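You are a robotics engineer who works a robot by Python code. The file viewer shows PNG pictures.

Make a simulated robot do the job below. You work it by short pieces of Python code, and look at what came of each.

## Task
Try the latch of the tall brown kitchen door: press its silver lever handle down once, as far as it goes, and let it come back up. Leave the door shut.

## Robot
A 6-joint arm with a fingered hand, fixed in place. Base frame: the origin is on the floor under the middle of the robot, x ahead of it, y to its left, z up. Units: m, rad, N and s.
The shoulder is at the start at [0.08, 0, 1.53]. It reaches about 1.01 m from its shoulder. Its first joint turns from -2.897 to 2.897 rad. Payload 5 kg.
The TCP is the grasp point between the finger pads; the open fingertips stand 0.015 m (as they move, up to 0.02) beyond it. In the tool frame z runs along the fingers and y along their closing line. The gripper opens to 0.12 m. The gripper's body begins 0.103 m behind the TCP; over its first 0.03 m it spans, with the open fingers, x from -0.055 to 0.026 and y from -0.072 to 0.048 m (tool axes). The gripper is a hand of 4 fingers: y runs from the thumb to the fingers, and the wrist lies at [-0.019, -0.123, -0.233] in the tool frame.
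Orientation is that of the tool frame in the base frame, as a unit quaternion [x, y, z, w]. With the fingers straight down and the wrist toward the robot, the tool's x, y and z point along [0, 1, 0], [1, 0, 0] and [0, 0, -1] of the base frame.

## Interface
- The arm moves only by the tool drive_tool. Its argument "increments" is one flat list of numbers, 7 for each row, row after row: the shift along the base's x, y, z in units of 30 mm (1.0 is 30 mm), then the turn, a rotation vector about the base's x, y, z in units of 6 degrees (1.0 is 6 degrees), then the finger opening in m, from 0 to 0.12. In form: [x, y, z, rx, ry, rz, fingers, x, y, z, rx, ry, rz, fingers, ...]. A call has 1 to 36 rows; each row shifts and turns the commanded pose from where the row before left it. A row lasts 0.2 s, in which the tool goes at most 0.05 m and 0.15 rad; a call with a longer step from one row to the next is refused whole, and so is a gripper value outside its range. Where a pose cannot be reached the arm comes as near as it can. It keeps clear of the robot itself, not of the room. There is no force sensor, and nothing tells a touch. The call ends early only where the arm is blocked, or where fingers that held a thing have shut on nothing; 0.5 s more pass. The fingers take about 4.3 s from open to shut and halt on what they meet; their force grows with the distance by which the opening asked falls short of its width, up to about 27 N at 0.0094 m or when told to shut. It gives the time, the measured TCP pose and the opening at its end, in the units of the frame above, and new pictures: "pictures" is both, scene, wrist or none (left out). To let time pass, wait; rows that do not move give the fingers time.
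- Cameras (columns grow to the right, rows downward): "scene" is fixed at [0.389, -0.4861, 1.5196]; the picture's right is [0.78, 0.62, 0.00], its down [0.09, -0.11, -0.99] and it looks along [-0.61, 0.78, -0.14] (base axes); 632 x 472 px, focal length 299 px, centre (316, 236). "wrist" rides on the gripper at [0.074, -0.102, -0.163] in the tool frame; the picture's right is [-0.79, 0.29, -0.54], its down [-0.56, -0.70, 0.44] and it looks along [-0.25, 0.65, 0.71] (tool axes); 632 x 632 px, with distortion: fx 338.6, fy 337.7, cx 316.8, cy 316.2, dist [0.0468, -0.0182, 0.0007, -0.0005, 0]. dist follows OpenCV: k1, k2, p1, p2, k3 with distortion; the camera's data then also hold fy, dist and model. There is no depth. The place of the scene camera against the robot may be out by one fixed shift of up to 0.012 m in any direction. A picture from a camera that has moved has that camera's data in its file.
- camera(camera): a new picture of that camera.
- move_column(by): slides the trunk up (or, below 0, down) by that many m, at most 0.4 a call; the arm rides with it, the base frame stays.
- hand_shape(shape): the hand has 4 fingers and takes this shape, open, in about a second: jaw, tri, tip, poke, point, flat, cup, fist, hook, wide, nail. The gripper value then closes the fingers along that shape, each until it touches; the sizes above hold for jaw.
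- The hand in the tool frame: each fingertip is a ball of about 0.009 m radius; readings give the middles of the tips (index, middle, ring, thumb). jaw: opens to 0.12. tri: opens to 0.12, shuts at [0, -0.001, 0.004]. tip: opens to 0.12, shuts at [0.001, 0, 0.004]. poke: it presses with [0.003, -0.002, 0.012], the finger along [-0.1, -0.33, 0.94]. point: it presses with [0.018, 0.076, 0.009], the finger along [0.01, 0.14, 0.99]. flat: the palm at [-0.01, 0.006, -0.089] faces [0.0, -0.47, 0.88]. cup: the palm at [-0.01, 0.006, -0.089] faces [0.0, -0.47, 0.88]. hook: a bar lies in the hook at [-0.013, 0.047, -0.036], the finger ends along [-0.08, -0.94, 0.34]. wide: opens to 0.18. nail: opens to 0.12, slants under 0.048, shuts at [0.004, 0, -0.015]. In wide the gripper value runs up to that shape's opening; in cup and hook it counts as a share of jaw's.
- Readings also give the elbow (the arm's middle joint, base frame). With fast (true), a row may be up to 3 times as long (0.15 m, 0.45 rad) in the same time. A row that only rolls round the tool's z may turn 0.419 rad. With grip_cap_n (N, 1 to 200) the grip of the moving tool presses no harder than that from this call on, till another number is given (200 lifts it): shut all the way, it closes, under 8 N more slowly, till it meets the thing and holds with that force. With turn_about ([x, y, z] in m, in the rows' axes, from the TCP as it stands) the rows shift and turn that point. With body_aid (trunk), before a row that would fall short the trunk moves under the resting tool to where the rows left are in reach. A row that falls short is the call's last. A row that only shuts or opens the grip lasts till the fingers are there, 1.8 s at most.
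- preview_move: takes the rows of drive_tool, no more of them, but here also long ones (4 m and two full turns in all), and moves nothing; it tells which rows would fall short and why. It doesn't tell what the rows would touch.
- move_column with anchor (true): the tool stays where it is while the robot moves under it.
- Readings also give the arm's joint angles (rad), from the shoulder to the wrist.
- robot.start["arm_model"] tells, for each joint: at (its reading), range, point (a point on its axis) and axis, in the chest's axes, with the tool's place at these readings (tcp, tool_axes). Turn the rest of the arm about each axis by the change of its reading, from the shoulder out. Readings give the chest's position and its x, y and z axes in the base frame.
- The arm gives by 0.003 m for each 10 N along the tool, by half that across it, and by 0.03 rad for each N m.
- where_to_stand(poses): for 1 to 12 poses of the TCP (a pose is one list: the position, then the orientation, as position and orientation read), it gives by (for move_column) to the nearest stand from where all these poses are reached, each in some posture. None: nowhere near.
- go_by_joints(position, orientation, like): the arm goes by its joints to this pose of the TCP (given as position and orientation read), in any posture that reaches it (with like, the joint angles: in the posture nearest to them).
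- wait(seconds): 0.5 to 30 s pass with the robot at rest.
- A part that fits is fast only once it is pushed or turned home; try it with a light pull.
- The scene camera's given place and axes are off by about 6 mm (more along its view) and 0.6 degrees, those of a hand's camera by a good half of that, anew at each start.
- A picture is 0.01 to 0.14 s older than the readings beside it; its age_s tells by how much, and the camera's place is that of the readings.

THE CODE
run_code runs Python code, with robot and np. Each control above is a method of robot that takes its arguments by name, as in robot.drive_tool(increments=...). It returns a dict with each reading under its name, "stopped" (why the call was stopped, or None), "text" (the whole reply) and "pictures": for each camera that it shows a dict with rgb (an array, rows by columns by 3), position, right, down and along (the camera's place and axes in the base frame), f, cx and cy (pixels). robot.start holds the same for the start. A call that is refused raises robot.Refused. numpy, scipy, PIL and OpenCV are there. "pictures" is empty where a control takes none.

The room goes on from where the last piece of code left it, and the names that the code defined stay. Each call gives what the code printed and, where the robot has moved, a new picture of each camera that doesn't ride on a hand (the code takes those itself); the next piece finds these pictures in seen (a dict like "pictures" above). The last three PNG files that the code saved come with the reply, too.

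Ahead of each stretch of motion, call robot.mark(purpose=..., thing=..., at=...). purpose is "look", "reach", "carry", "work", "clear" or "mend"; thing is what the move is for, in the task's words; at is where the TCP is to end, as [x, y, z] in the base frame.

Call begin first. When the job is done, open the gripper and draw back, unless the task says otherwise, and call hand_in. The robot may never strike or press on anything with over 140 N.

Request:
begin()

```text
The code runs in /workdir/runs/start0.
t: 0.0
position: [0.2089, 0.5589, 1.1101]
orientation: [0.707, 0.707, 0.0, 0.0]
opening: 0.1199
shape: jaw
fingertips: [[0.0082, 0.0681, 0.0042], [-0.0137, 0.0696, 0.0044], [-0.0363, 0.0689, -0.0001], [0.0004, -0.0694, 0.0022]]
joint angles: [-1.562, 0.508, 0.0, 1.632, -0.728, -2.011, 1.199]
elbow: [0.0821, 0.231, 1.1942]
trunk travel left (down, up): [-0.809, 0.031]
chest position: [-0.0006, 0.0001, 1.5298]
chest axes: [[1.0, -0.0004, 0.0], [0.0004, 1.0, -0.0002], [0.0, 0.0002, 1.0]]
at 0 s; pictures: scene
```

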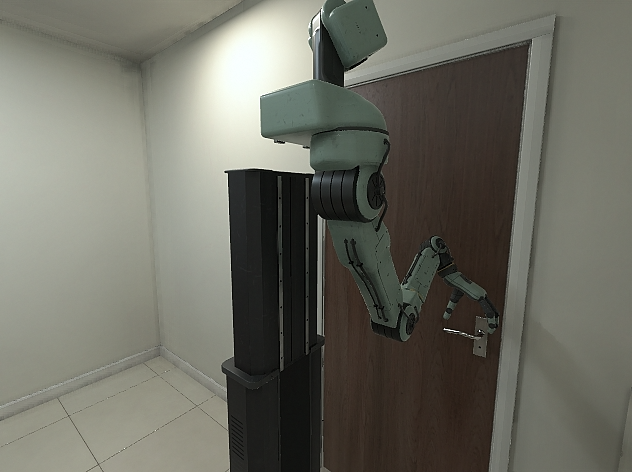

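```python
from PIL import Image
s=robot.start
for k,v in s.items():
    if k!='pictures': print(k,v)
for k,v in s['pictures'].items():
    print(k,{a:b for a,b in v.items() if a!='rgb'})
r=robot.camera(camera='wrist')
w0=r['pictures']['wrist']
print({a:b for a,b in w0.items() if a!='rgb'})
Image.fromarray(w0['rgb']).save('w0.png')
s0=s['pictures']['scene']
Image.fromarray(s0['rgb']).crop((400,220,540,380)).resize((980,1120),Image.LANCZOS).save('s0c.png')
```

```text
stopped None
text t: 0.0
position: [0.2089, 0.5589, 1.1101]
orientation: [0.707, 0.707, 0.0, 0.0]
opening: 0.1199
shape: jaw
fingertips: [[0.0082, 0.0681, 0.0042], [-0.0137, 0.0696, 0.0044], [-0.0363, 0.0689, -0.0001], [0.0004, -0.0694, 0.0022]]
joint angles: [-1.562, 0.508, 0.0, 1.632, -0.728, -2.011, 1.199]
elbow: [0.0821, 0.231, 1.1942]
trunk travel left (down, up): [-0.809, 0.031]
chest position: [-0.0006, 0.0001, 1.5298]
chest axes: [[1.0, -0.0004, 0.0], [0.0004, 1.0, -0.0002], [0.0, 0.0002, 1.0]]
t 0.0
position [0.2089, 0.5589, 1.1101]
orientation [0.707, 0.707, 0.0, 0.0]
opening 0.1199
shape jaw
fingertips [[0.0082, 0.0681, 0.0042], [-0.0137, 0.0696, 0.0044], [-0.0363, 0.0689, -0.0001], [0.0004, -0.0694, 0.0022]]
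joint angles [-1.562, 0.508, 0.0, 1.632, -0.728, -2.011, 1.199]
elbow [0.0821, 0.231, 1.1942]
trunk travel left (down, up) [-0.809, 0.031]
chest position [-0.0006, 0.0001, 1.5298]
chest axes [[1.0, -0.0004, 0.0], [0.0004, 1.0, -0.0002], [0.0, 0.0002, 1.0]]
arm_model {'at': [-1.56172, 0.50737, 0.0, 1.63136, -0.72728, -2.0101, 1.19834], 'range': [[-2.86234, 2.86234], [-1.15192, 2.16421], [0.0, 0.0], [0.03491, 2.56563], [-2.86234, 2.86234], [-2.00713, 2.00713], [-3.00197, 3.00197]], 'point': [[0.0799, -0.0003, 0.1051], [0.08, -0.0003, 0.0001], [0.0805, 0.0591, -0.1067], [0.0821, 0.2314, -0.3369], [0.0831, 0.3439, -0.311], [0.0848, 0.5387, -0.1867], [0.127, 0.5387, -0.2426]], 'axis': [[0.0, 0.0002, -1.0], [1.0, -0.0091, 0.0], [0.0, 0.0, 0.0], [1.0, -0.0091, 0.0], [0.0076, 0.8429, 0.538], [0.7437, -0.3645, 0.5605], [0.6018, -0.0002, -0.7986]], 'slides': [False, False, False, False, False, False, False], 'tcp': [0.2078, 0.5581, -0.4197], 'tool_axes': [[0.0006, 1.0, 0.0002], [1.0, -0.0006, 0.0], [0.0, 0.0002, -1.0]]}
scene {'position': array([ 0.389 , -0.4861,  1.5196]), 'right': array([0.7841, 0.6206, 0.    ]), 'down': array([ 0.0858, -0.1084, -0.9904]), 'along': array([-0.6147,  0.7766, -0.1382]), 'f': 298.9, 'cx': 316.0, 'cy': 236.0, 'age_s': 0.094}
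wrist {'position': array([0.1069, 0.6306, 1.2721]), 'right': array([ 0.2883, -0.7896,  0.5417]), 'down': array([-0.7005, -0.5596, -0.4429]), 'along': array([ 0.6528, -0.2517, -0.7145]), 'f': 338.6, 'cx': 316.8, 'cy': 316.2, 'fy': 337.7, 'dist': array([ 0.0468, -0.0182,  0.0007, -0.0005,  0.    ]), 'model': 'radial', 'age_s': 0.081}
{'position': array([0.1069, 0.6306, 1.2721]), 'right': array([ 0.2883, -0.7896,  0.5417]), 'down': array([-0.7005, -0.5596, -0.4429]), 'along': array([ 0.6528, -0.2517, -0.7145]), 'f': 338.6, 'cx': 316.8, 'cy': 316.2, 'fy': 337.7, 'dist': array([ 0.0468, -0.0182,  0.0007, -0.0005,  0.    ]), 'model': 'radial', 'age_s': 0.081}
at 0 s; pictures: w0.png, s0c.png
```

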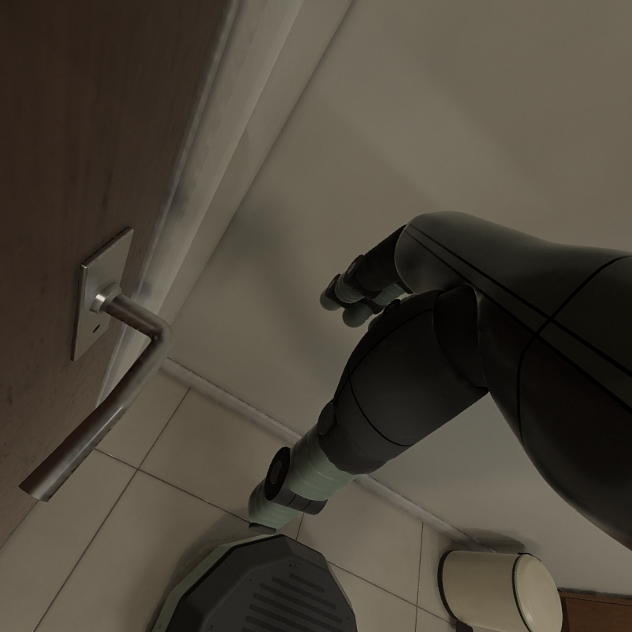

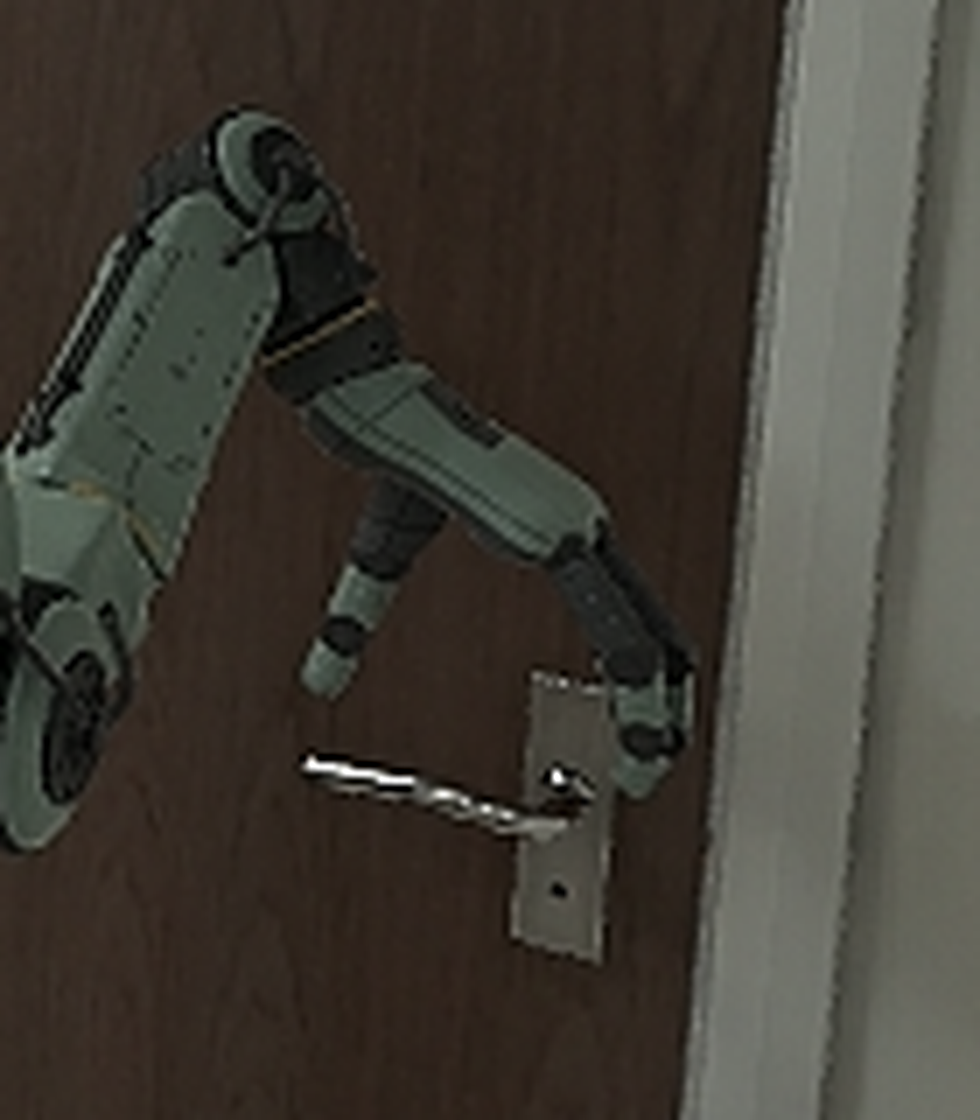

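```python
import cv2
def crop(p,box,k,name,gam=1.0):
    im=(255*(p['rgb']/255.)**gam).astype(np.uint8)
    Image.fromarray(im).crop(box).resize(((box[2]-box[0])*k,(box[3]-box[1])*k),Image.BICUBIC).save(name)
crop(w0,(0,210,220,520),4,'w0c.png',0.6)
crop(s0,(435,305,505,365),14,'s0c.png',0.7)
```

```text
at 0 s; pictures: w0c.png, s0c.png
```

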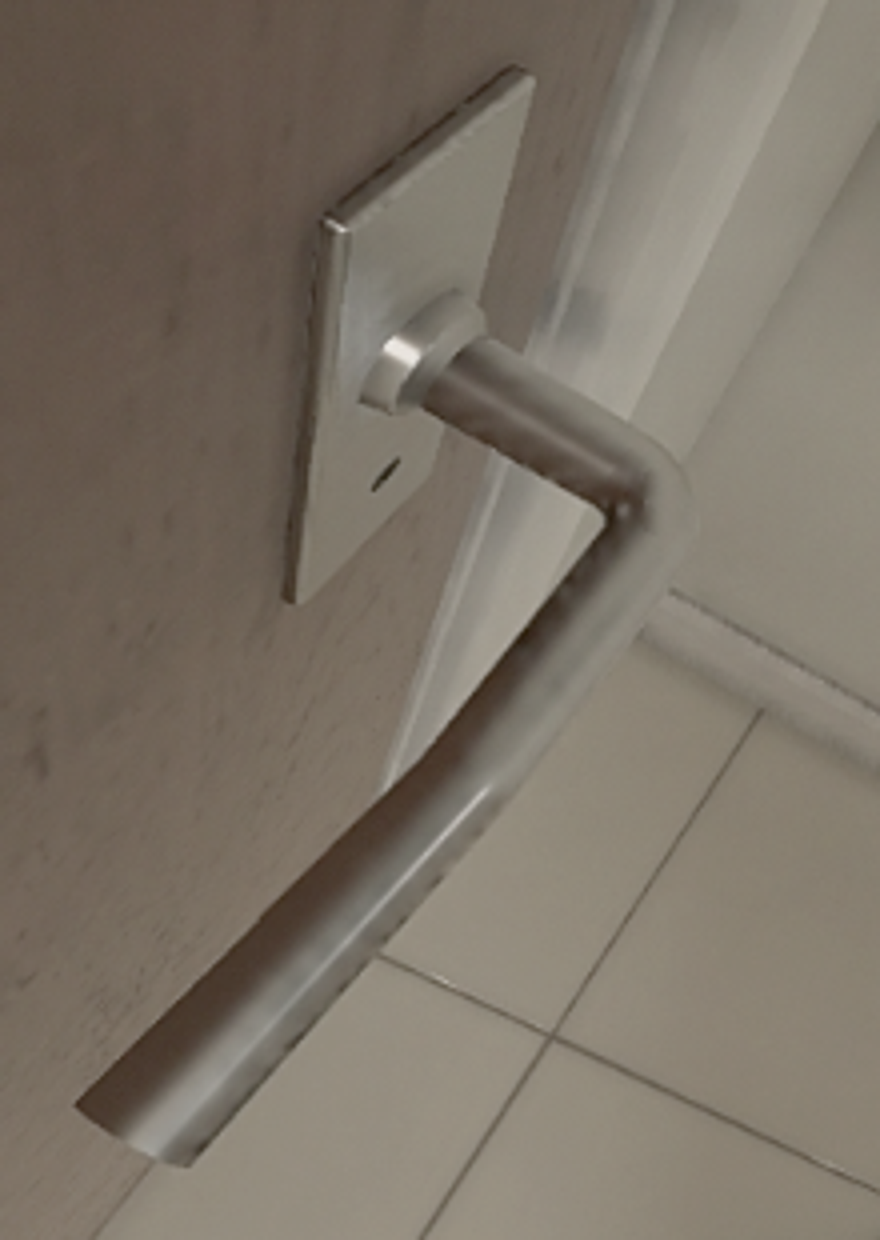

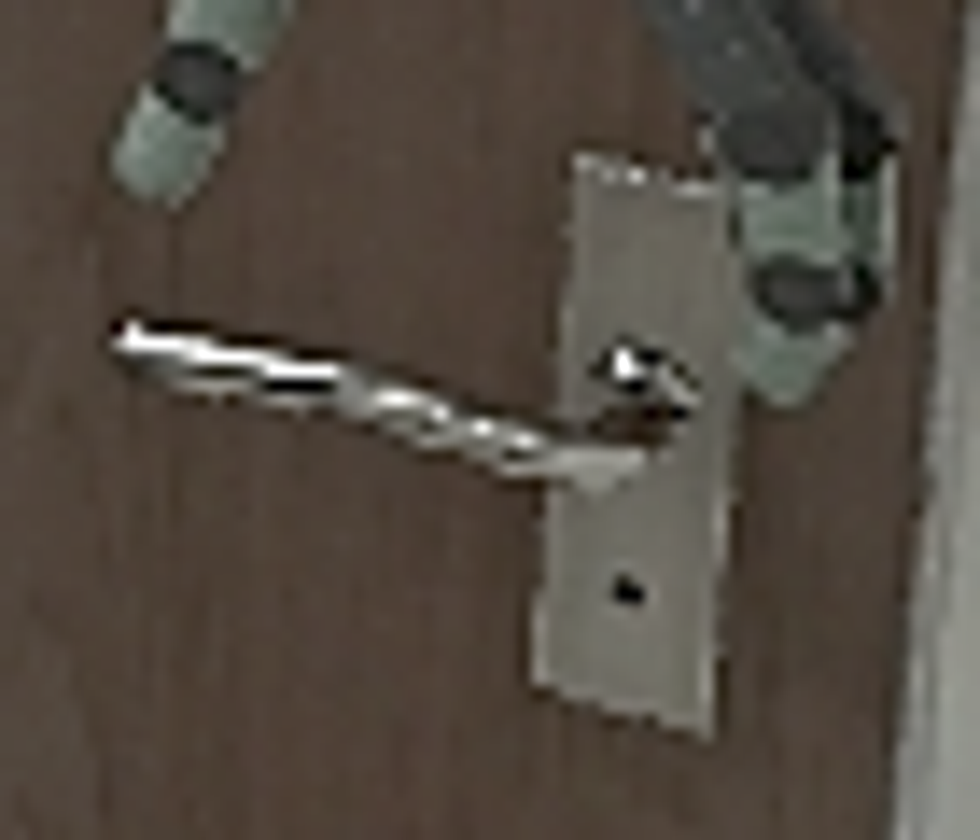

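```python
from scipy.spatial.transform import Rotation as Rot
np.set_printoptions(precision=4,suppress=True)
def ray(p,u,v):
    if 'dist' in p:
        K=np.array([[p['f'],0,p['cx']],[0,p['fy'],p['cy']],[0,0,1]])
        x,y=cv2.undistortPoints(np.array([[[u,v]]],float),K,np.array(p['dist']))[0,0]
    else: x,y=(u-p['cx'])/p['f'],(v-p['cy'])/p['f']
    d=x*p['right']+y*p['down']+p['along']
    return np.array(p['position']),d/np.linalg.norm(d)
def proj(p,X):
    d=np.array(X)-p['position']; x=d@p['right']/(d@p['along']); y=d@p['down']/(d@p['along'])
    if 'dist' in p:
        k1,k2,p1,p2,k3=p['dist']; r2=x*x+y*y; c=1+k1*r2+k2*r2*r2
        x,y=x*c+2*p1*x*y+p2*(r2+2*x*x), y*c+p1*(r2+2*y*y)+2*p2*x*y
        return np.array([p['cx']+p['f']*x,p['cy']+p['fy']*y])
    return np.array([p['cx']+p['f']*x,p['cy']+p['f']*y])
def tri(rs):
    A=np.zeros((3,3));b=np.zeros(3)
    for o,d in rs:
        M=np.eye(3)-np.outer(d,d);A+=M;b+=M@o
    X=np.linalg.solve(A,b)
    return X,[np.linalg.norm(np.cross(X-o,d)) for o,d in rs]
W=lambda x,y:(x/4-0.5,210+y/4-0.5)
S=lambda x,y:(435+x/14-0.5,305+y/14-0.5)
pts={'plateTL':(W(340,228),S(577,160)),'plateBL':(W(298,603),S(533,683)),'plateBR':(W(433,478),S(708,738)),'key':(W(386,475),S(627,591)),
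'rose':(W(440,360),S(645,395)),'bend':(W(650,500),S(590,462)),'tip':(W(133,1137),S(118,350))}
for k,(a,b) in pts.items():
    print(k,*tri([ray(w0,*a),ray(s0,*b)]))
R0=Rot.from_quat(s['orientation']).as_matrix();P0=np.array(s['position'])
for t in s['fingertips']:
    X=P0+R0@np.array(t); q=proj(s0,X); print(X,q,((q[0]+.5-435)*14,(q[1]+.5-305)*14),proj(w0,X))
# floor line of the wall
for uv in [(160,355),(226,401),(0,418)]:
    o,d=ray(s0,*uv); print(o-d*o[2]/d[2])
for uv in [(190,388),(138,469),(95,449),(48,600),(421,521),(417,608)]:
    o,d=ray(w0,*uv); print(o-d*o[2]/d[2])
```

```text
plateTL [0.2049 0.6948 1.0826] [np.float64(0.006067684853364369), np.float64(0.006067684853364622)]
plateBL [0.2055 0.6958 0.9352] [np.float64(0.006988524234057505), np.float64(0.006988524234057532)]
plateBR [0.2452 0.6945 0.9346] [np.float64(0.0053497840375722906), np.float64(0.0053497840375722715)]
key [0.2251 0.6941 0.969 ] [np.float64(0.0064266716687349495), np.float64(0.006426671668735088)]
rose [0.2253 0.6891 1.0254] [np.float64(0.005487632875025522), np.float64(0.005487632875025399)]
bend [0.2221 0.6472 1.0228] [np.float64(0.00726796178490198), np.float64(0.007267961784901994)]
tip [0.1102 0.648  1.0162] [np.float64(0.00822496030677364), np.float64(0.008224960306773665)]
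[0.277  0.5671 1.1059] [495.1613 326.5476] (np.float64(849.2588373863), np.float64(308.6666472514853)) [329.4044 302.4454]
[0.2785 0.5452 1.1057] [494.6176 329.1698] (np.float64(841.6467506192631), np.float64(345.3772448691914)) [352.7183 317.9194]
[0.2778 0.5226 1.1102] [493.3106 330.3096] (np.float64(823.3488974349104), np.float64(361.3342754684097)) [379.2359 332.7286]
[0.1395 0.5593 1.1079] [448.5128 315.8392] (np.float64(196.17854037280813), np.float64(158.74912479107252)) [265.6916 512.9004]
[-2.4355  0.6826  0.    ]
[-1.3935  0.6895  0.    ]
[-2.4635 -0.3744  0.    ]
[0.609  0.5342 0.    ]
[0.3125 0.5335 0.    ]
[0.312 0.671 0.   ]
[-0.0114  0.5453  0.    ]
[ 0.6112 -0.6564  0.    ]
[ 0.3075 -0.6684  0.    ]
at 0 s; pictures: none, as the robot has not moved
```

```python
S2=lambda x,y:(435+x/14-0.5+2.65,305+y/14-0.5)
for k,(a,b) in pts.items():
    print(k,*tri([ray(w0,*a),ray(s0,b[0]+2.65,b[1])]))
def onY(p,uv,y):
    o,d=ray(p,*uv); return o+d*(y-o[1])/d[1]
for n,uv in dict(TL=W(340,228),TR=W(535,78),BL=W(298,603),BR=W(433,478),key=W(386,475)).items():
    print(n,onY(w0,uv,0.697))
for uv in [(347,87),(530,39),(489,470),(325,470)]:
    print(onY(s0,(uv[0]+2.65,uv[1]),0.704))
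crop(w0,(220,240,440,560),4,'w0d.png',0.6)
crop(s0,(300,0,632,472),3,'s0d.png',0.7)
```

```text
plateTL [0.2099 0.6973 1.0813] [np.float64(0.0021560532910497358), np.float64(0.002156053291049728)]
plateBL [0.2099 0.6974 0.9352] [np.float64(0.002610331024512374), np.float64(0.0026103310245124143)]
plateBR [0.2496 0.6962 0.9343] [np.float64(0.001201399347805573), np.float64(0.0012013993478055187)]
key [0.2296 0.6959 0.9686] [np.float64(0.002239408150571392), np.float64(0.002239408150571395)]
rose [0.23   0.6911 1.0246] [np.float64(0.0014813284731822595), np.float64(0.0014813284731822263)]
bend [0.2265 0.6487 1.0223] [np.float64(0.003271649106719118), np.float64(0.0032716491067188986)]
tip [0.1145 0.6492 1.0175] [np.float64(0.003645566232957882), np.float64(0.0036455662329578464)]
TL [0.2099 0.697  1.0854]
TR [0.2507 0.697  1.0829]
BL [0.2103 0.697  0.9422]
BR [0.2514 0.697  0.9328]
key [0.2322 0.697  0.9677]
[-0.3632  0.704   1.9894]
[0.2946 0.704  1.9914]
[0.2913 0.704  0.4905]
[-0.4704  0.704   0.001 ]
at 0 s; pictures: w0d.png, s0d.png
```

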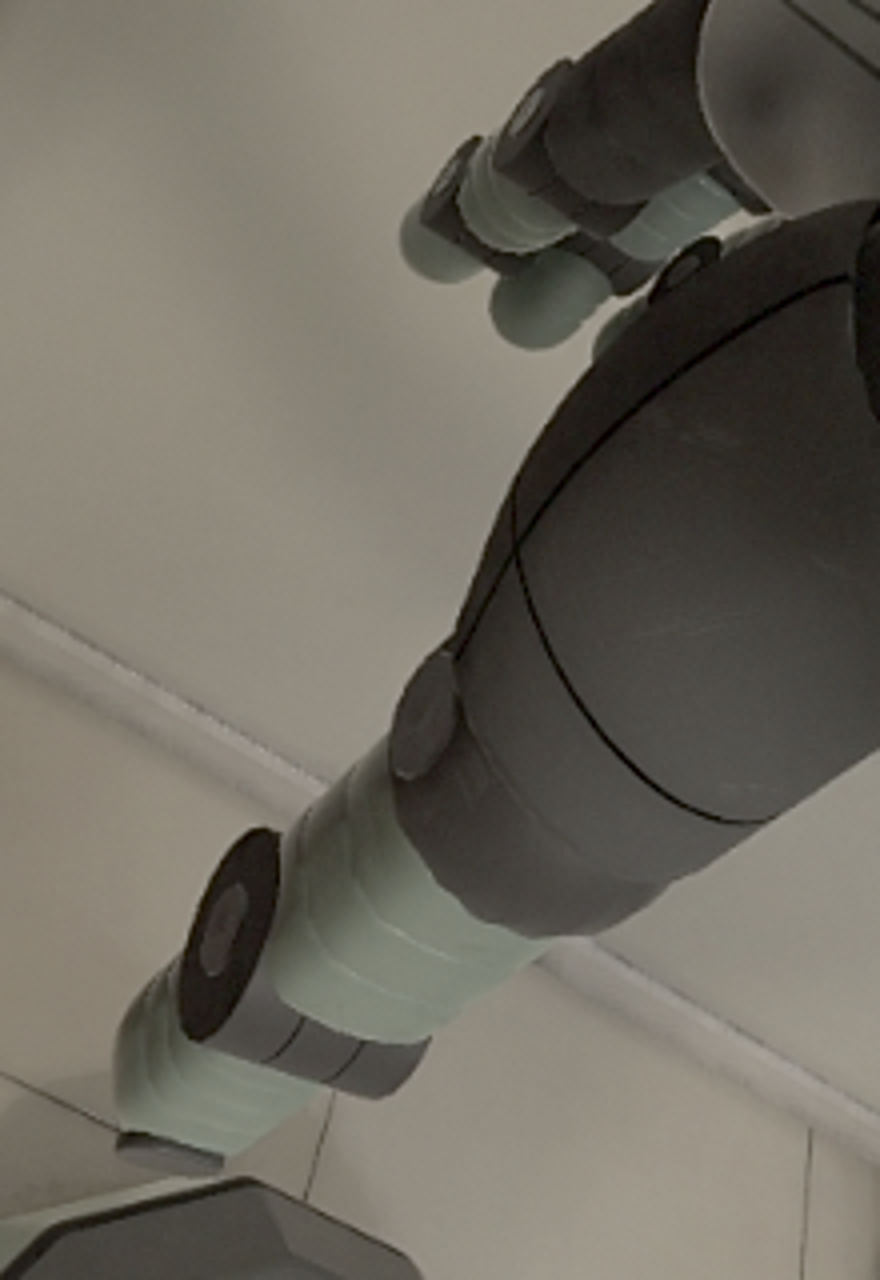

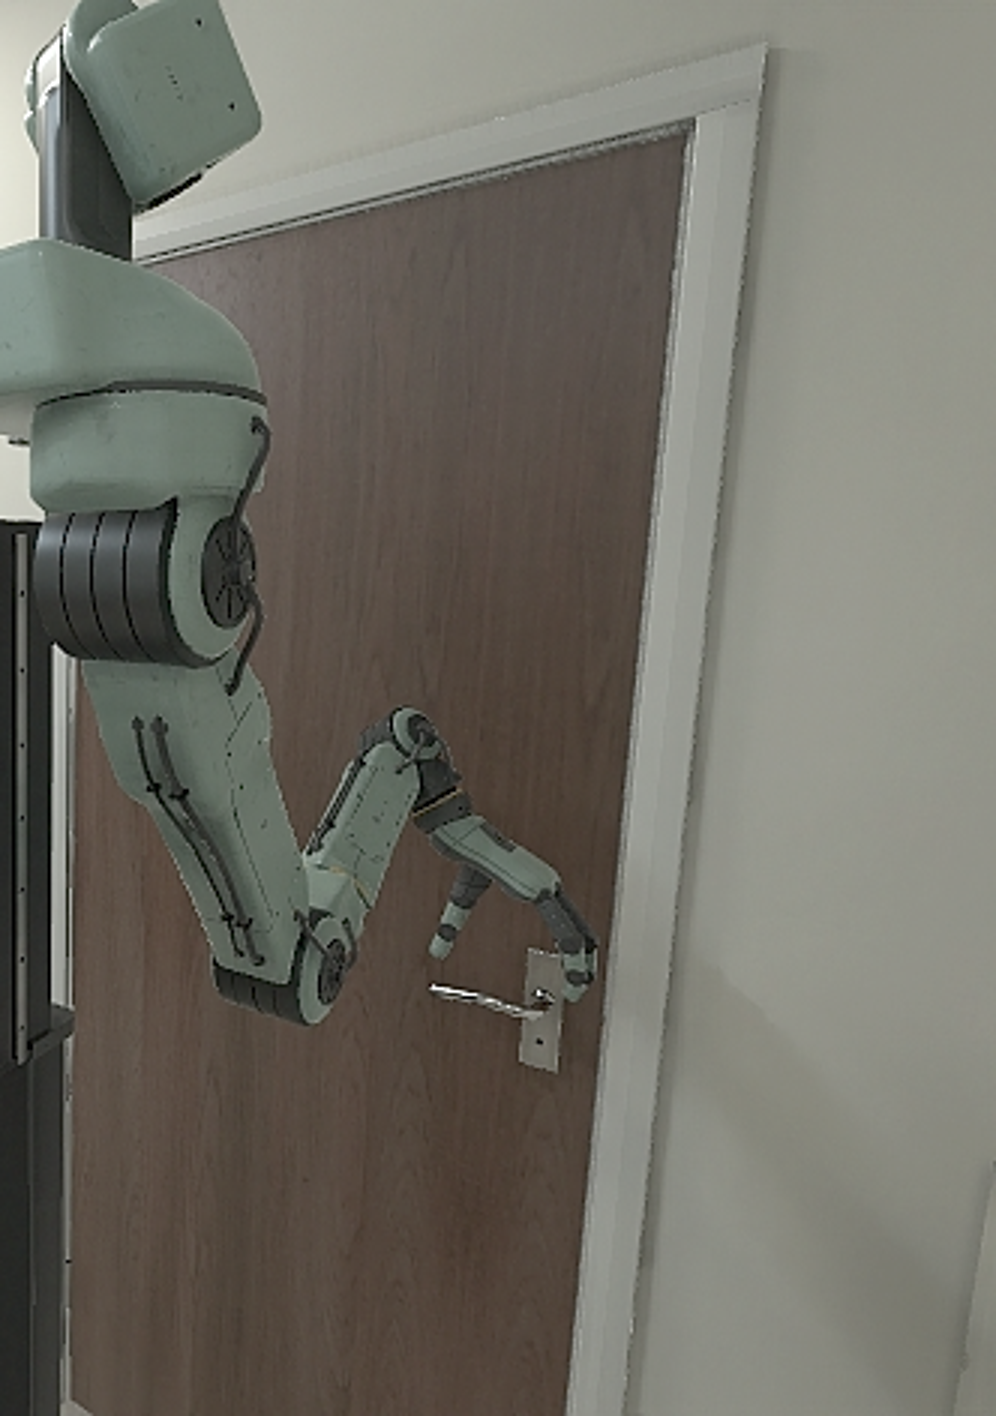

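```python
crop(w0,(90,100,330,440),4,'w0e.png',0.6)
crop(s0,(305,200,345,472),5,'s0e.png',0.7)
def Rtool(pitch,yaw=0,roll=0):
    p=np.radians(pitch)
    z=np.array([0,np.cos(p),-np.sin(p)]);y=np.array([0,np.sin(p),np.cos(p)]);x=np.cross(y,z)
    return Rot.from_euler('y',roll,degrees=True)*Rot.from_euler('z',yaw,degrees=True)*Rot.from_matrix(np.c_[x,y,z])
for pitch in (0,15,30,45,62):
    R=Rtool(pitch); rv=(R*Rot.from_quat(s['orientation']).inv()).as_rotvec()
    d=np.array([0.14,0.56,1.04])-P0
    n=16
    row=list(d/n/0.03)+list(np.degrees(rv)/6/n)+[0.12]
    print(pitch,np.degrees(np.linalg.norm(rv)),robot.preview_move(increments=[float(x) for x in row*n])['text'])
```

```text
0 119.99999999999999 would fall short: row 14, 15, 16 (row 14: joint 4, 6 at its end (1 is at the shoulder); short by 0.003 m and 0.07 rad; another posture of the arm reaches the last pose; with body_aid the robot looks for a place from which the rows are in reach)
fingertips at the last pose, as now bent (base frame): [[0.131, 0.564, 1.107], [0.153, 0.565, 1.108], [0.175, 0.56, 1.108], [0.139, 0.562, 0.97]]
15 111.75203816001061 would fall short: row 15, 16 (row 15: joint 4, 6 at its end (1 is at the shoulder); short by 0.005 m and 0.157 rad; another posture of the arm reaches the last pose; with body_aid the robot looks for a place from which the rows are in reach)
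fingertips at the last pose, as now bent (base frame): [[0.131, 0.581, 1.104], [0.153, 0.583, 1.105], [0.175, 0.578, 1.106], [0.139, 0.544, 0.972]]
30 104.47751218592994 would fall short: row 15, 16 (row 15: the arm can't take that pose from this posture; short by 0.006 m and 0.105 rad; another posture of the arm reaches the last pose; with body_aid the robot looks for a place from which the rows are in reach)
fingertips at the last pose, as now bent (base frame): [[0.131, 0.597, 1.096], [0.153, 0.599, 1.097], [0.175, 0.594, 1.099], [0.139, 0.527, 0.979]]
45 98.42105811814943 every row is in reach
fingertips at the last pose, as now bent (base frame): [[0.131, 0.611, 1.085], [0.153, 0.612, 1.085], [0.175, 0.609, 1.088], [0.139, 0.513, 0.989]]
62 93.35522176716691 every row is in reach
fingertips at the last pose, as now bent (base frame): [[0.131, 0.622, 1.068], [0.153, 0.623, 1.067], [0.175, 0.621, 1.072], [0.139, 0.5, 1.005]]
at 0 s; pictures: scene, w0e.png, s0e.png
```

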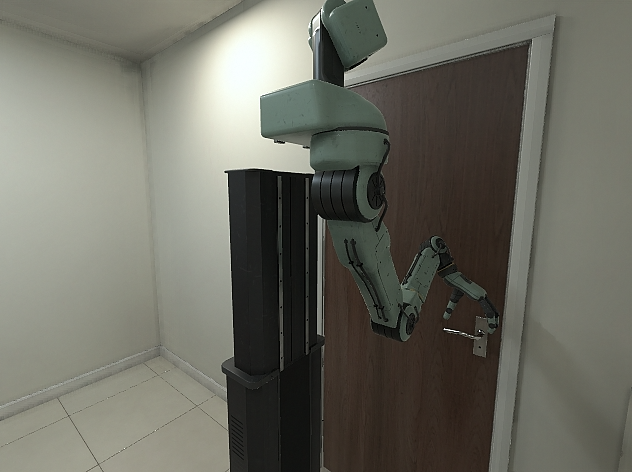

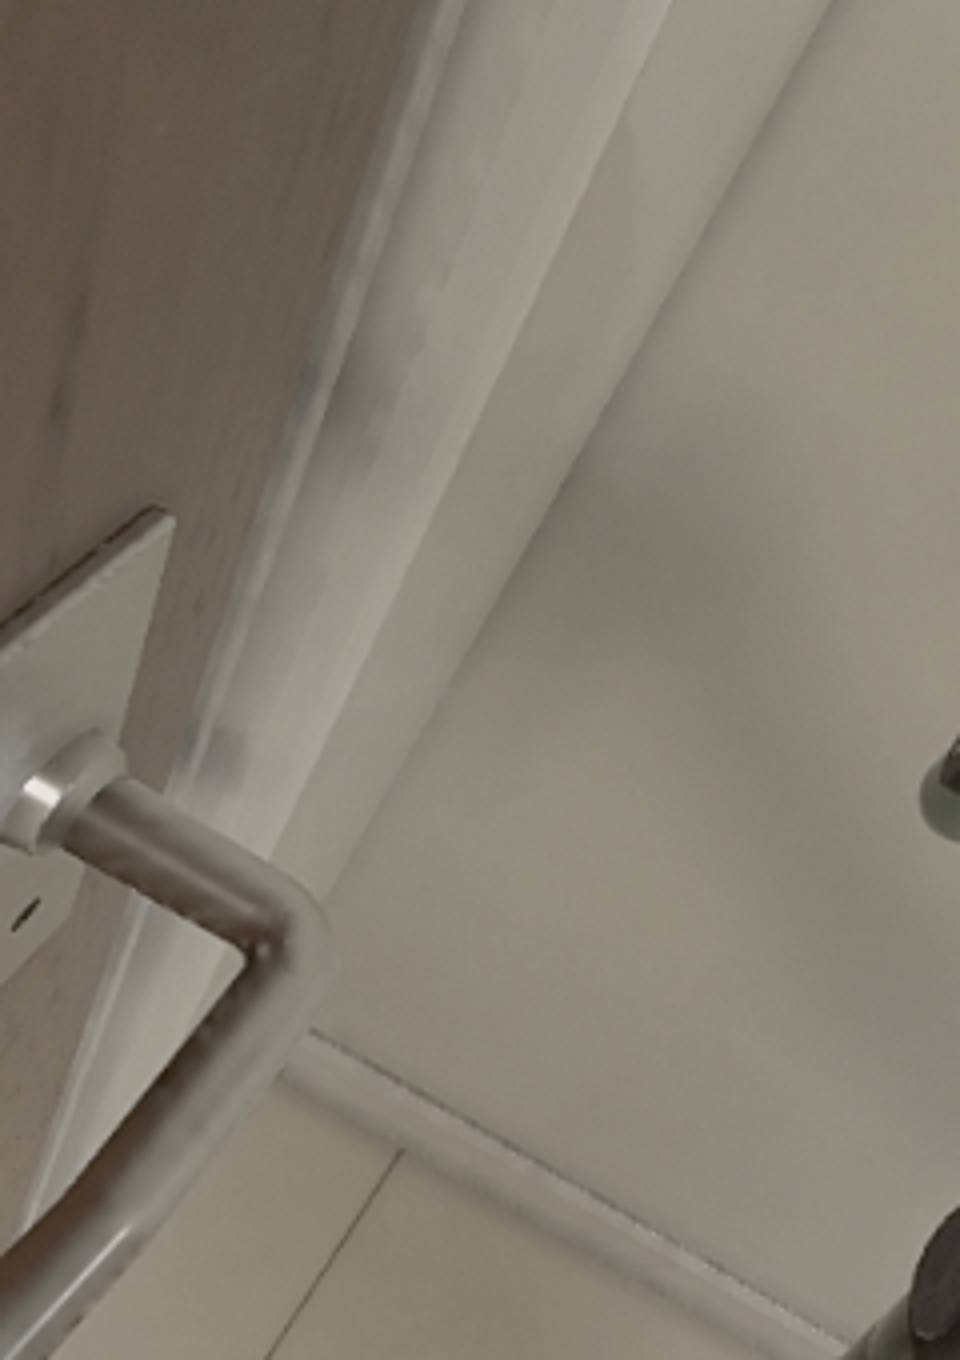

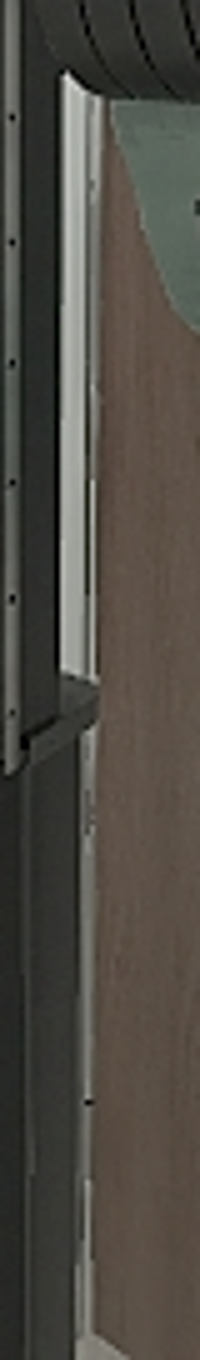

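```python
from scipy.optimize import least_squares
am=s['arm_model']; at=np.array(am['at']); PT=np.array(am['point']); AX=np.array(am['axis'])
def fk(q,chest=np.array(s['chest position'])):
    p=np.array(am['tcp']);R=np.array(am['tool_axes']).T
    for i in range(6,-1,-1):
        if i==2: continue
        Q=Rot.from_rotvec(AX[i]/np.linalg.norm(AX[i])*(q[i]-at[i])).as_matrix()
        p=PT[i]+Q@(p-PT[i]);R=Q@R
    return p+chest,Rot.from_matrix(R)
def ik(p,R,q0):
    def f(q):
        a,b=fk(q); return np.r_[a-p,0.3*(b*R.inv()).as_rotvec(),q[2]]
    r=least_squares(f,q0); return r.x,np.linalg.norm(r.fun)
piv=np.array([0.230,0.649,1.023])
c_t=np.array([-0.014,0.10,-0.033])
q=np.array([-1.4,0.2,0,1.6,0,-0.8,0.])
for pitch in (57,):
  for a in (0,15,30,45,60):
    Q=Rot.from_euler('y',-a,degrees=True); R=Q*Rtool(pitch)
    p=piv+Q.apply([-0.08,0,0.008])-R.apply(c_t)
    q,e=ik(p,R,q); print(pitch,a,p,q,round(e,4))
# wall / frame depth
for n,uv in dict(door=(90+300/4,100+380/4),corner=(90+600/4,100+420/4),arch=(90+460/4,100+450/4)).items():
    o,d=ray(w0,*uv); print(n,d[1]/d[0],[ (x,round(o[1]+(x-o[0])*d[1]/d[0],4)) for x in (0.293,0.37,0.63)])
crop(s0,(312,255,336,472),6,'s0e.png',0.8)
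```

```text
57 0 [0.136  0.5831 0.9489] [-1.3587 -0.0407  0.      1.595   0.544  -0.3922 -0.5832] 0.0
57 15 [0.1584 0.5831 0.9271] [-1.3901 -0.0377 -0.      1.5292  0.3106 -0.2711 -0.6064] 0.0
57 30 [0.1857 0.5831 0.9118] [-1.4056 -0.0266 -0.      1.447  -0.0939 -0.1511 -0.4536] 0.0
57 45 [0.216  0.5831 0.9041] [-1.4038 -0.0076 -0.      1.3524 -1.3406 -0.0847  0.5439] 0.0
57 60 [0.2472 0.5831 0.9045] [-1.3852  0.0189  0.      1.25   -2.3954 -0.1745  1.3499] 0.0
door 0.3825749210821083 [(0.293, np.float64(0.7018)), (0.37, np.float64(0.7313)), (0.63, np.float64(0.8307))]
corner 0.13370211645974567 [(0.293, np.float64(0.6555)), (0.37, np.float64(0.6658)), (0.63, np.float64(0.7005))]
arch 0.22957749903584684 [(0.293, np.float64(0.6733)), (0.37, np.float64(0.691)), (0.63, np.float64(0.7507))]
at 0 s; pictures: s0e.png
```

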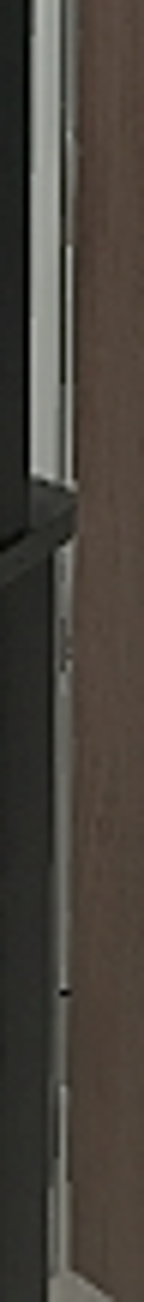

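```python
for dz in (0.12,0.16,0.2):
  q=np.array([-1.4,0.2,0,1.6,0,-0.8,0.])
  for a in (0,15,30,45,60):
    Q=Rot.from_euler('y',-a,degrees=True); R=Q*Rtool(60)
    p=piv+Q.apply([-0.08,0,0.008])-R.apply(c_t)
    q,e=ik(p+[0,0,dz],R,q); print(dz,a,p,q,round(e,4))
```

```text
0.12 0 [0.136  0.5789 0.9524] [-1.3603 -0.0111 -0.      1.9625  0.2692 -0.8086 -0.2715] 0.0
0.12 15 [0.1575 0.5789 0.9305] [-1.4024 -0.0307  0.      1.9187  0.0843 -0.7067 -0.3697] 0.0
0.12 30 [0.1839 0.5789 0.9149] [-1.428  -0.0445  0.      1.8594 -0.1118 -0.5931 -0.4448] 0.0
0.12 45 [0.2134 0.5789 0.9066] [-1.4352 -0.0513 -0.      1.7887 -0.3341 -0.4726 -0.4836] 0.0
0.12 60 [0.2441 0.5789 0.9063] [-1.4231 -0.0508 -0.      1.7112 -0.6173 -0.3515 -0.4539] 0.0
0.16 0 [0.136  0.5789 0.9524] [-1.3603  0.0211  0.      2.0497  0.2434 -0.9242 -0.2317] 0.0
0.16 15 [0.1575 0.5789 0.9305] [-1.4024 -0.0048 -0.      2.0115  0.0745 -0.825  -0.3561] 0.0
0.16 30 [0.1839 0.5789 0.9149] [-1.428  -0.0259  0.      1.9586 -0.0958 -0.7103 -0.4649] 0.0
0.16 45 [0.2134 0.5789 0.9066] [-1.4352 -0.0404  0.      1.8948 -0.2739 -0.5844 -0.5531] 0.0
0.16 60 [0.2441 0.5789 0.9063] [-1.4231 -0.0474  0.      1.8247 -0.4741 -0.4517 -0.6092] 0.0
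0.2 0 [0.136  0.5789 0.9524] [-1.3603  0.0656  0.      2.127   0.2246 -1.0426 -0.1979] 0.0
0.2 15 [0.1575 0.5789 0.9305] [-1.4024  0.0332  0.      2.0943  0.0675 -0.9456 -0.3451] 0.0
0.2 30 [0.1839 0.5789 0.9149] [-1.428   0.0046 -0.      2.0477 -0.0847 -0.8294 -0.4804] 0.0
0.2 45 [0.2134 0.5789 0.9066] [-1.4352 -0.0178 -0.      1.9906 -0.2341 -0.699  -0.6027] 0.0
0.2 60 [0.2441 0.5789 0.9063] [-1.4232 -0.0325  0.      1.9272 -0.3855 -0.5585 -0.7102] 0.0
at 0 s; pictures: none, as the robot has not moved
```

```python
robot.mark(purpose='reach',thing='silver lever handle',at=[0.136,0.58,0.97])
r=robot.hand_shape(shape='flat'); print(r['text'])
w1=robot.camera(camera='wrist')['pictures']['wrist']; s1=robot.camera(camera='scene')['pictures']['scene']
crop(w1,(0,0,632,632),1,'w1.png',0.6); crop(s1,(420,230,540,370),8,'s1.png',0.7)
```

```text
t: 0.9
position: [0.2087, 0.559, 1.1102]
orientation: [0.707, 0.707, 0.0, 0.0]
opening: 0.0001
shape: flat
fingertips: [[0.0146, 0.1125, -0.0251], [-0.0136, 0.1226, -0.0185], [-0.0409, 0.114, -0.0251], [0.0551, 0.0641, -0.0546]]
joint angles: [-1.562, 0.508, 0.0, 1.632, -0.728, -2.011, 1.199]
elbow: [0.0821, 0.231, 1.1942]
trunk travel left (down, up): [-0.809, 0.031]
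chest position: [-0.0006, 0.0001, 1.5298]
chest axes: [[1.0, 0.0001, 0.0], [-0.0001, 1.0, -0.0002], [0.0, 0.0002, 1.0]]
at 1 s; pictures: scene, w1.png, s1.png
```

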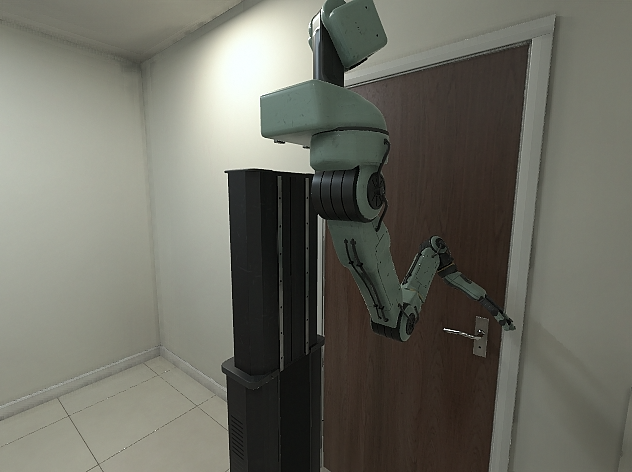

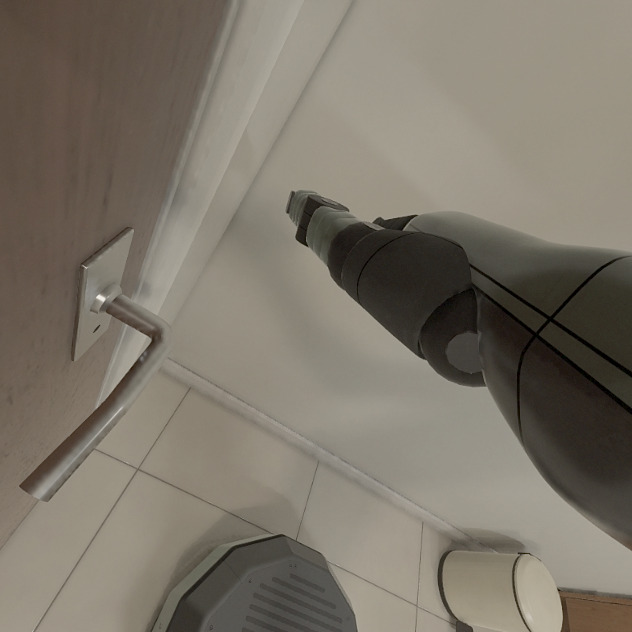

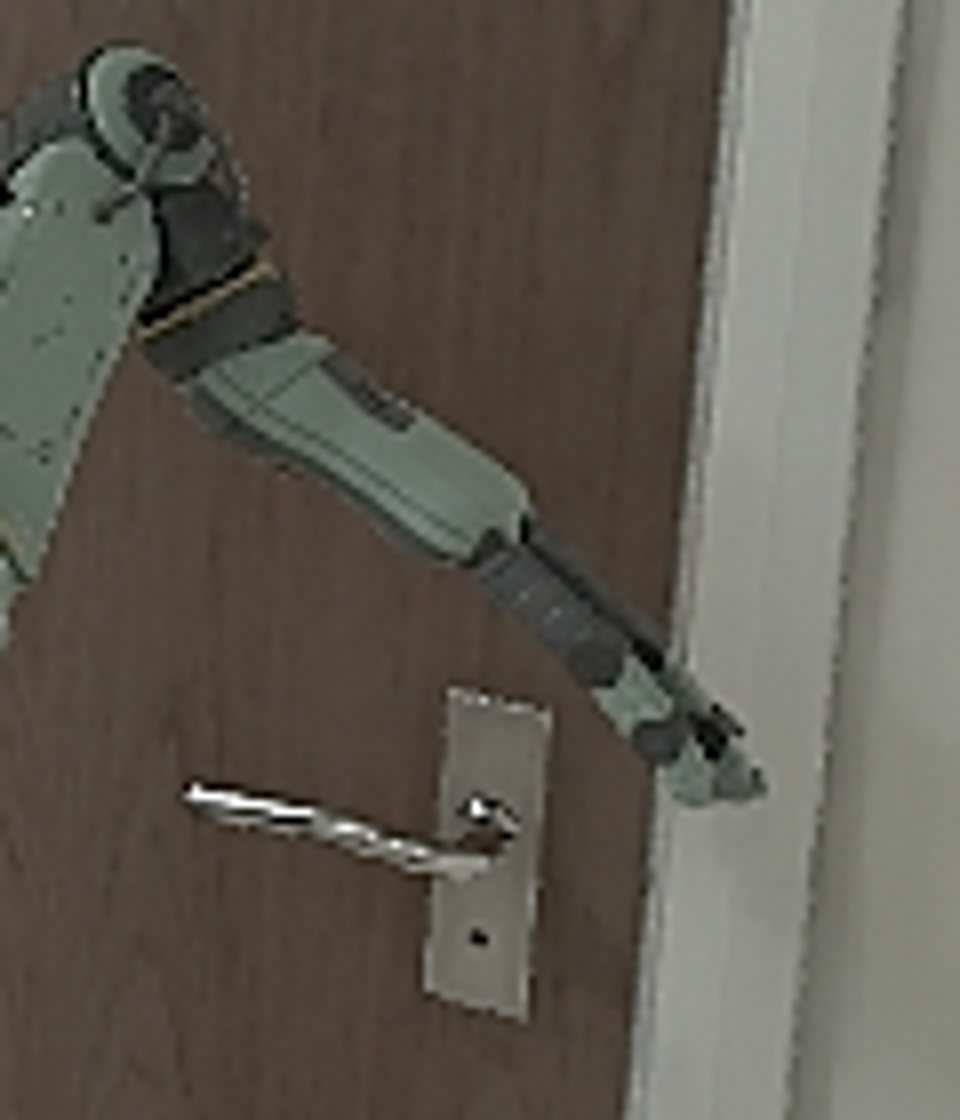

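```python
P1=np.array(r['position']);R1=Rot.from_quat(r['orientation']); tips0=np.array(r['fingertips'])
for n,(x,y,xt) in dict(MCP=(487,550,-0.036),PIP=(598,662,-0.038),DIP=(657,740,-0.040),tip=(690,785,-0.041)).items():
    X=onY(s1,(420+x/8-.5+2.65,230+y/8-.5),P1[1]+xt); print(n,R1.inv().apply(X-P1))
def rows_from(poses,p0,Rr,g=0.12):
    out=[]
    for p,R in poses:
        out+=list((p-p0)/0.03)+list(np.degrees((R*Rr.inv()).as_rotvec())/6)+[g]; p0,Rr=p,R
    return [float(x) for x in out]
def line(p0,Ra,p1,Rb,n):
    rv=(Rb*Ra.inv()).as_rotvec(); ps=[]
    for i in range(1,n+1):
        u=i/n; u=0.5*u+0.5*(3*u*u-2*u**3)
        ps.append((p0+(p1-p0)*u,Rot.from_rotvec(rv*u)*Ra))
    return ps
Rp=Rtool(55); pa=np.array([0.136,0.570,1.11])
ps=line(P1,R1,pa,Rp,15)
q=np.array(r['joint angles'])
for p,R in ps:
    q,e=ik(p,R,q); T=p+R.apply(tips0); print(q,T[:,1].max().round(3),T[:,2].min().round(3),(p+R.apply([0.074,-0.102,-0.163])))
print(robot.preview_move(increments=rows_from(ps,P1,R1))['text'])
```

```text
MCP [-0.036   0.0348 -0.0936]
PIP [-0.038   0.0744 -0.0594]
DIP [-0.04    0.0953 -0.0351]
tip [-0.041   0.1068 -0.0212]
[-1.5696  0.4807 -0.      1.6688 -0.7302 -1.9676  1.1595] 0.617 1.131 [0.0965 0.624  1.2725]
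[-1.5818  0.4436  0.      1.7189 -0.7312 -1.9135  1.1132] 0.621 1.134 [0.0843 0.6117 1.2711]
[-1.5938  0.399   0.      1.7752 -0.7266 -1.8453  1.0599] 0.624 1.138 [0.0712 0.5964 1.2688]
[-1.6038  0.3484  0.      1.8344 -0.714  -1.7634  1.0008] 0.627 1.142 [0.0582 0.5783 1.2654]
[-1.6095  0.2932  0.      1.8929 -0.6913 -1.6684  0.9364] 0.629 1.147 [0.0465 0.5579 1.2606]
[-1.6092  0.2354  0.      1.9476 -0.6568 -1.5612  0.8659] 0.63 1.153 [0.037  0.5359 1.2546]
[-1.6011  0.1774 -0.      1.9955 -0.6089 -1.4439  0.7873] 0.636 1.159 [0.0303 0.5131 1.2473]
[-1.584   0.122   0.      2.0342 -0.5454 -1.3199  0.6975] 0.643 1.166 [0.0269 0.4905 1.239 ]
[-1.5581  0.072  -0.      2.0623 -0.4638 -1.1945  0.5924] 0.648 1.171 [0.0267 0.4691 1.2301]
[-1.5245  0.0299  0.      2.0794 -0.3617 -1.0749  0.4683] 0.651 1.177 [0.0295 0.4495 1.221 ]
[-1.4858 -0.0025 -0.      2.0861 -0.2383 -0.9696  0.3235] 0.655 1.182 [0.0346 0.4325 1.212 ]
[-1.4455 -0.0249  0.      2.0843 -0.0972 -0.8861  0.162 ] 0.658 1.187 [0.0413 0.4183 1.2036]
[-1.4071 -0.0382 -0.      2.0763  0.0507 -0.8287 -0.0052] 0.659 1.19 [0.0487 0.4071 1.1961]
[-1.3739 -0.0443  0.      2.0652  0.1894 -0.7962 -0.1609] 0.66 1.192 [0.0559 0.3987 1.1898]
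[-1.348  -0.0458  0.      2.0539  0.3027 -0.7823 -0.2879] 0.66 1.191 [0.062 0.393 1.185]
every row is in reach
fingertips at the last pose, as now bent (base frame): [[0.12, 0.647, 1.194], [0.149, 0.659, 1.194], [0.176, 0.649, 1.196], [0.08, 0.59, 1.191]]
at 1 s; pictures: scene
```

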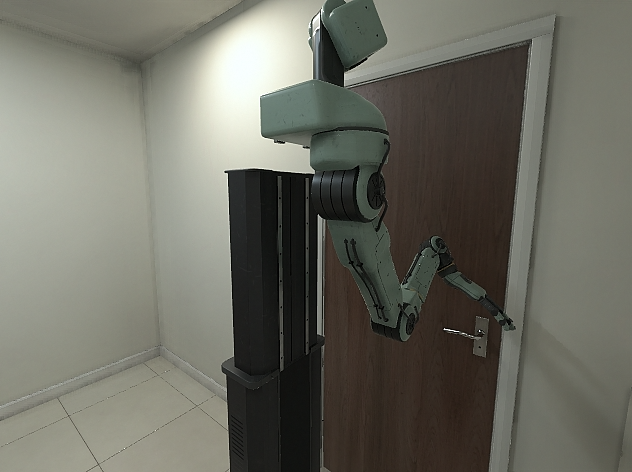

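```python
def press_pose(a,pitch=45,rad=0.078,lift=0.0,dy=0.0,roll=None):
    Q=Rot.from_euler('y',-a,degrees=True); R=Rot.from_euler('y',-(a if roll is None else roll),degrees=True)*Rtool(pitch)
    mid=piv+Q.apply([-rad,0.030+dy,0.017+lift])
    return mid-R.apply(tips0[1]),R
for pitch in (45,48):
 for dz in (0.16,0.2,0.25):
  q=np.array([-1.4,0.2,0,1.6,0,-0.8,0.])
  for a in (0,15,30,45,60):
    p,R=press_pose(a,pitch)
    q,e=ik(p+[0,0,dz],R,q); print(pitch,dz,a,p,q,round(e,4))
```

```text
45 0.16 0 [0.1384 0.6054 0.9402] [-1.3526 -0.0336  0.      1.883   0.4921 -0.4709 -0.4765] 0.0
45 0.16 15 [0.1629 0.6054 0.9193] [-1.3426 -0.0378 -0.      1.8329  0.498  -0.4068 -0.7535] 0.0
45 0.16 30 [0.1921 0.6054 0.9055] [-1.3202 -0.0365 -0.      1.7819  0.5534 -0.3459 -1.0763] 0.0
45 0.16 45 [0.2238 0.6054 0.8997] [-1.2874 -0.0298 -0.      1.7333  0.677  -0.2956 -1.4641] 0.0
45 0.16 60 [0.2559 0.6054 0.9023] [-1.2469 -0.0184 -0.      1.6903  0.8745 -0.265  -1.9227] 0.0
45 0.2 0 [0.1384 0.6054 0.9402] [-1.3526 -0.0115  0.      1.9791  0.4036 -0.5775 -0.3744] 0.0
45 0.2 15 [0.1629 0.6054 0.9193] [-1.3426 -0.0212 -0.      1.9337  0.3955 -0.5128 -0.6392] 0.0
45 0.2 30 [0.1921 0.6054 0.9055] [-1.3202 -0.0248  0.      1.8871  0.4227 -0.4495 -0.9347] 0.0
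45 0.2 45 [0.2238 0.6054 0.8997] [-1.2873 -0.0222  0.      1.8424  0.4965 -0.3933 -1.2726] 0.0
45 0.2 60 [0.2559 0.6054 0.9023] [-1.2469 -0.0139 -0.      1.8025  0.6239 -0.3512 -1.66  ] 0.0
45 0.25 0 [0.1384 0.6054 0.9402] [-1.3526  0.0328 -0.      2.085   0.332  -0.7179 -0.2849] 0.0
45 0.25 15 [0.1629 0.6054 0.9193] [-1.3426  0.0161 -0.      2.0454  0.3165 -0.6526 -0.5449] 0.0
45 0.25 30 [0.1921 0.6054 0.9055] [-1.3202  0.0061 -0.      2.004   0.3275 -0.5872 -0.8255] 0.0
45 0.25 45 [0.2238 0.6054 0.8997] [-1.2873  0.0034  0.      1.9637  0.3715 -0.5268 -1.1335] 0.0
45 0.25 60 [0.2559 0.6054 0.9023] [-1.2469  0.0078 -0.      1.927   0.4529 -0.4773 -1.4737] 0.0
48 0.16 0 [0.1384 0.6003 0.9442] [-1.3522 -0.0272 -0.      1.927   0.4097 -0.564  -0.3941] 0.0
48 0.16 15 [0.1619 0.6003 0.9232] [-1.354  -0.0364 -0.      1.88    0.3556 -0.4871 -0.6145] 0.0
48 0.16 30 [0.1901 0.6003 0.909 ] [-1.3425 -0.0401  0.      1.8291  0.3336 -0.4059 -0.8617] 0.0
48 0.16 45 [0.2209 0.6003 0.9025] [-1.3185 -0.0382 -0.      1.7775  0.3663 -0.3251 -1.1589] 0.0
48 0.16 60 [0.2524 0.6003 0.9043] [-1.2843 -0.0309  0.      1.7288  0.4955 -0.2528 -1.5488] 0.0
48 0.2 0 [0.1384 0.6003 0.9442] [-1.3522 -0.0002  0.      2.0188  0.348  -0.6745 -0.3184] 0.0
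48 0.2 15 [0.1619 0.6003 0.9232] [-1.354  -0.0149  0.      1.9766  0.2932 -0.5991 -0.5417] 0.0
48 0.2 30 [0.1901 0.6003 0.909 ] [-1.3425 -0.0241  0.      1.9304  0.2642 -0.5182 -0.7843] 0.0
48 0.2 45 [0.2209 0.6003 0.9025] [-1.3185 -0.0271 -0.      1.8833  0.2742 -0.4363 -1.0599] 0.0
48 0.2 60 [0.2524 0.6003 0.9043] [-1.2843 -0.0238  0.      1.8385  0.3447 -0.3597 -1.3908] 0.0
48 0.25 0 [0.1384 0.6003 0.9442] [-1.3522  0.0508 -0.      2.1195  0.296  -0.8183 -0.2478] 0.0
48 0.25 15 [0.1619 0.6003 0.9232] [-1.354   0.0287 -0.      2.0833  0.243  -0.7441 -0.4778] 0.0
48 0.25 30 [0.1901 0.6003 0.909 ] [-1.3425  0.0125 -0.      2.0428  0.2117 -0.663  -0.7213] 0.0
48 0.25 45 [0.2209 0.6003 0.9025] [-1.3185  0.0031  0.      2.0009  0.2104 -0.5798 -0.9871] 0.0
48 0.25 60 [0.2524 0.6003 0.9043] [-1.2843  0.0011  0.      1.9604  0.2506 -0.5003 -1.2876] 0.0
at 1 s; pictures: none, as the robot has not moved
```

```python
Rp=Rtool(45); pa=np.array([0.138,0.596,1.12])
ps=line(P1,R1,pa,Rp,15)
q=np.array(r['joint angles']); ymax=0
for p,R in ps:
    q,e=ik(p,R,q); ymax=max(ymax,(p+R.apply(tips0))[:,1].max())
rows=rows_from(ps,P1,R1)
pv=robot.preview_move(increments=rows)['text']; print(q,ymax,pv)
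if pv.startswith('every') and ymax<0.675:
    robot.mark(purpose='reach',thing='silver lever handle',at=[float(x) for x in pa])
    r=robot.drive_tool(increments=rows,pictures='both'); print(r['text'])
    w2=r['pictures']['wrist']; s2=r['pictures']['scene']; r2=r
    crop(w2,(0,0,632,632),2,'w2.png',0.6)
```

```text
[-1.348  -0.0465 -0.      1.9558  0.4509 -0.5263 -0.428 ] 0.6696098159215196 every row is in reach
fingertips at the last pose, as now bent (base frame): [[0.122, 0.657, 1.216], [0.151, 0.669, 1.219], [0.178, 0.658, 1.218], [0.082, 0.602, 1.204]]
t: 4.4
position: [0.1377, 0.5965, 1.1192]
orientation: [0.0, 0.924, 0.382, -0.001]
opening: 0.1153
shape: flat
fingertips: [[0.0147, 0.1149, -0.0296], [-0.0133, 0.1269, -0.0239], [-0.042, 0.1169, -0.0285], [0.0484, 0.0666, -0.0574]]
joint angles: [-1.353, -0.049, 0.0, 1.957, 0.443, -0.522, -0.421]
elbow: [0.0832, 0.0189, 1.1206]
joints allow a turn about the tool's z of: [0.0, -2.443]
trunk travel left (down, up): [-0.809, 0.031]
chest position: [-0.0006, 0.0, 1.5298]
chest axes: [[1.0, 0.0, -0.0001], [0.0, 1.0, -0.0001], [0.0001, 0.0001, 1.0]]
at 4 s; pictures: scene, w2.png
```

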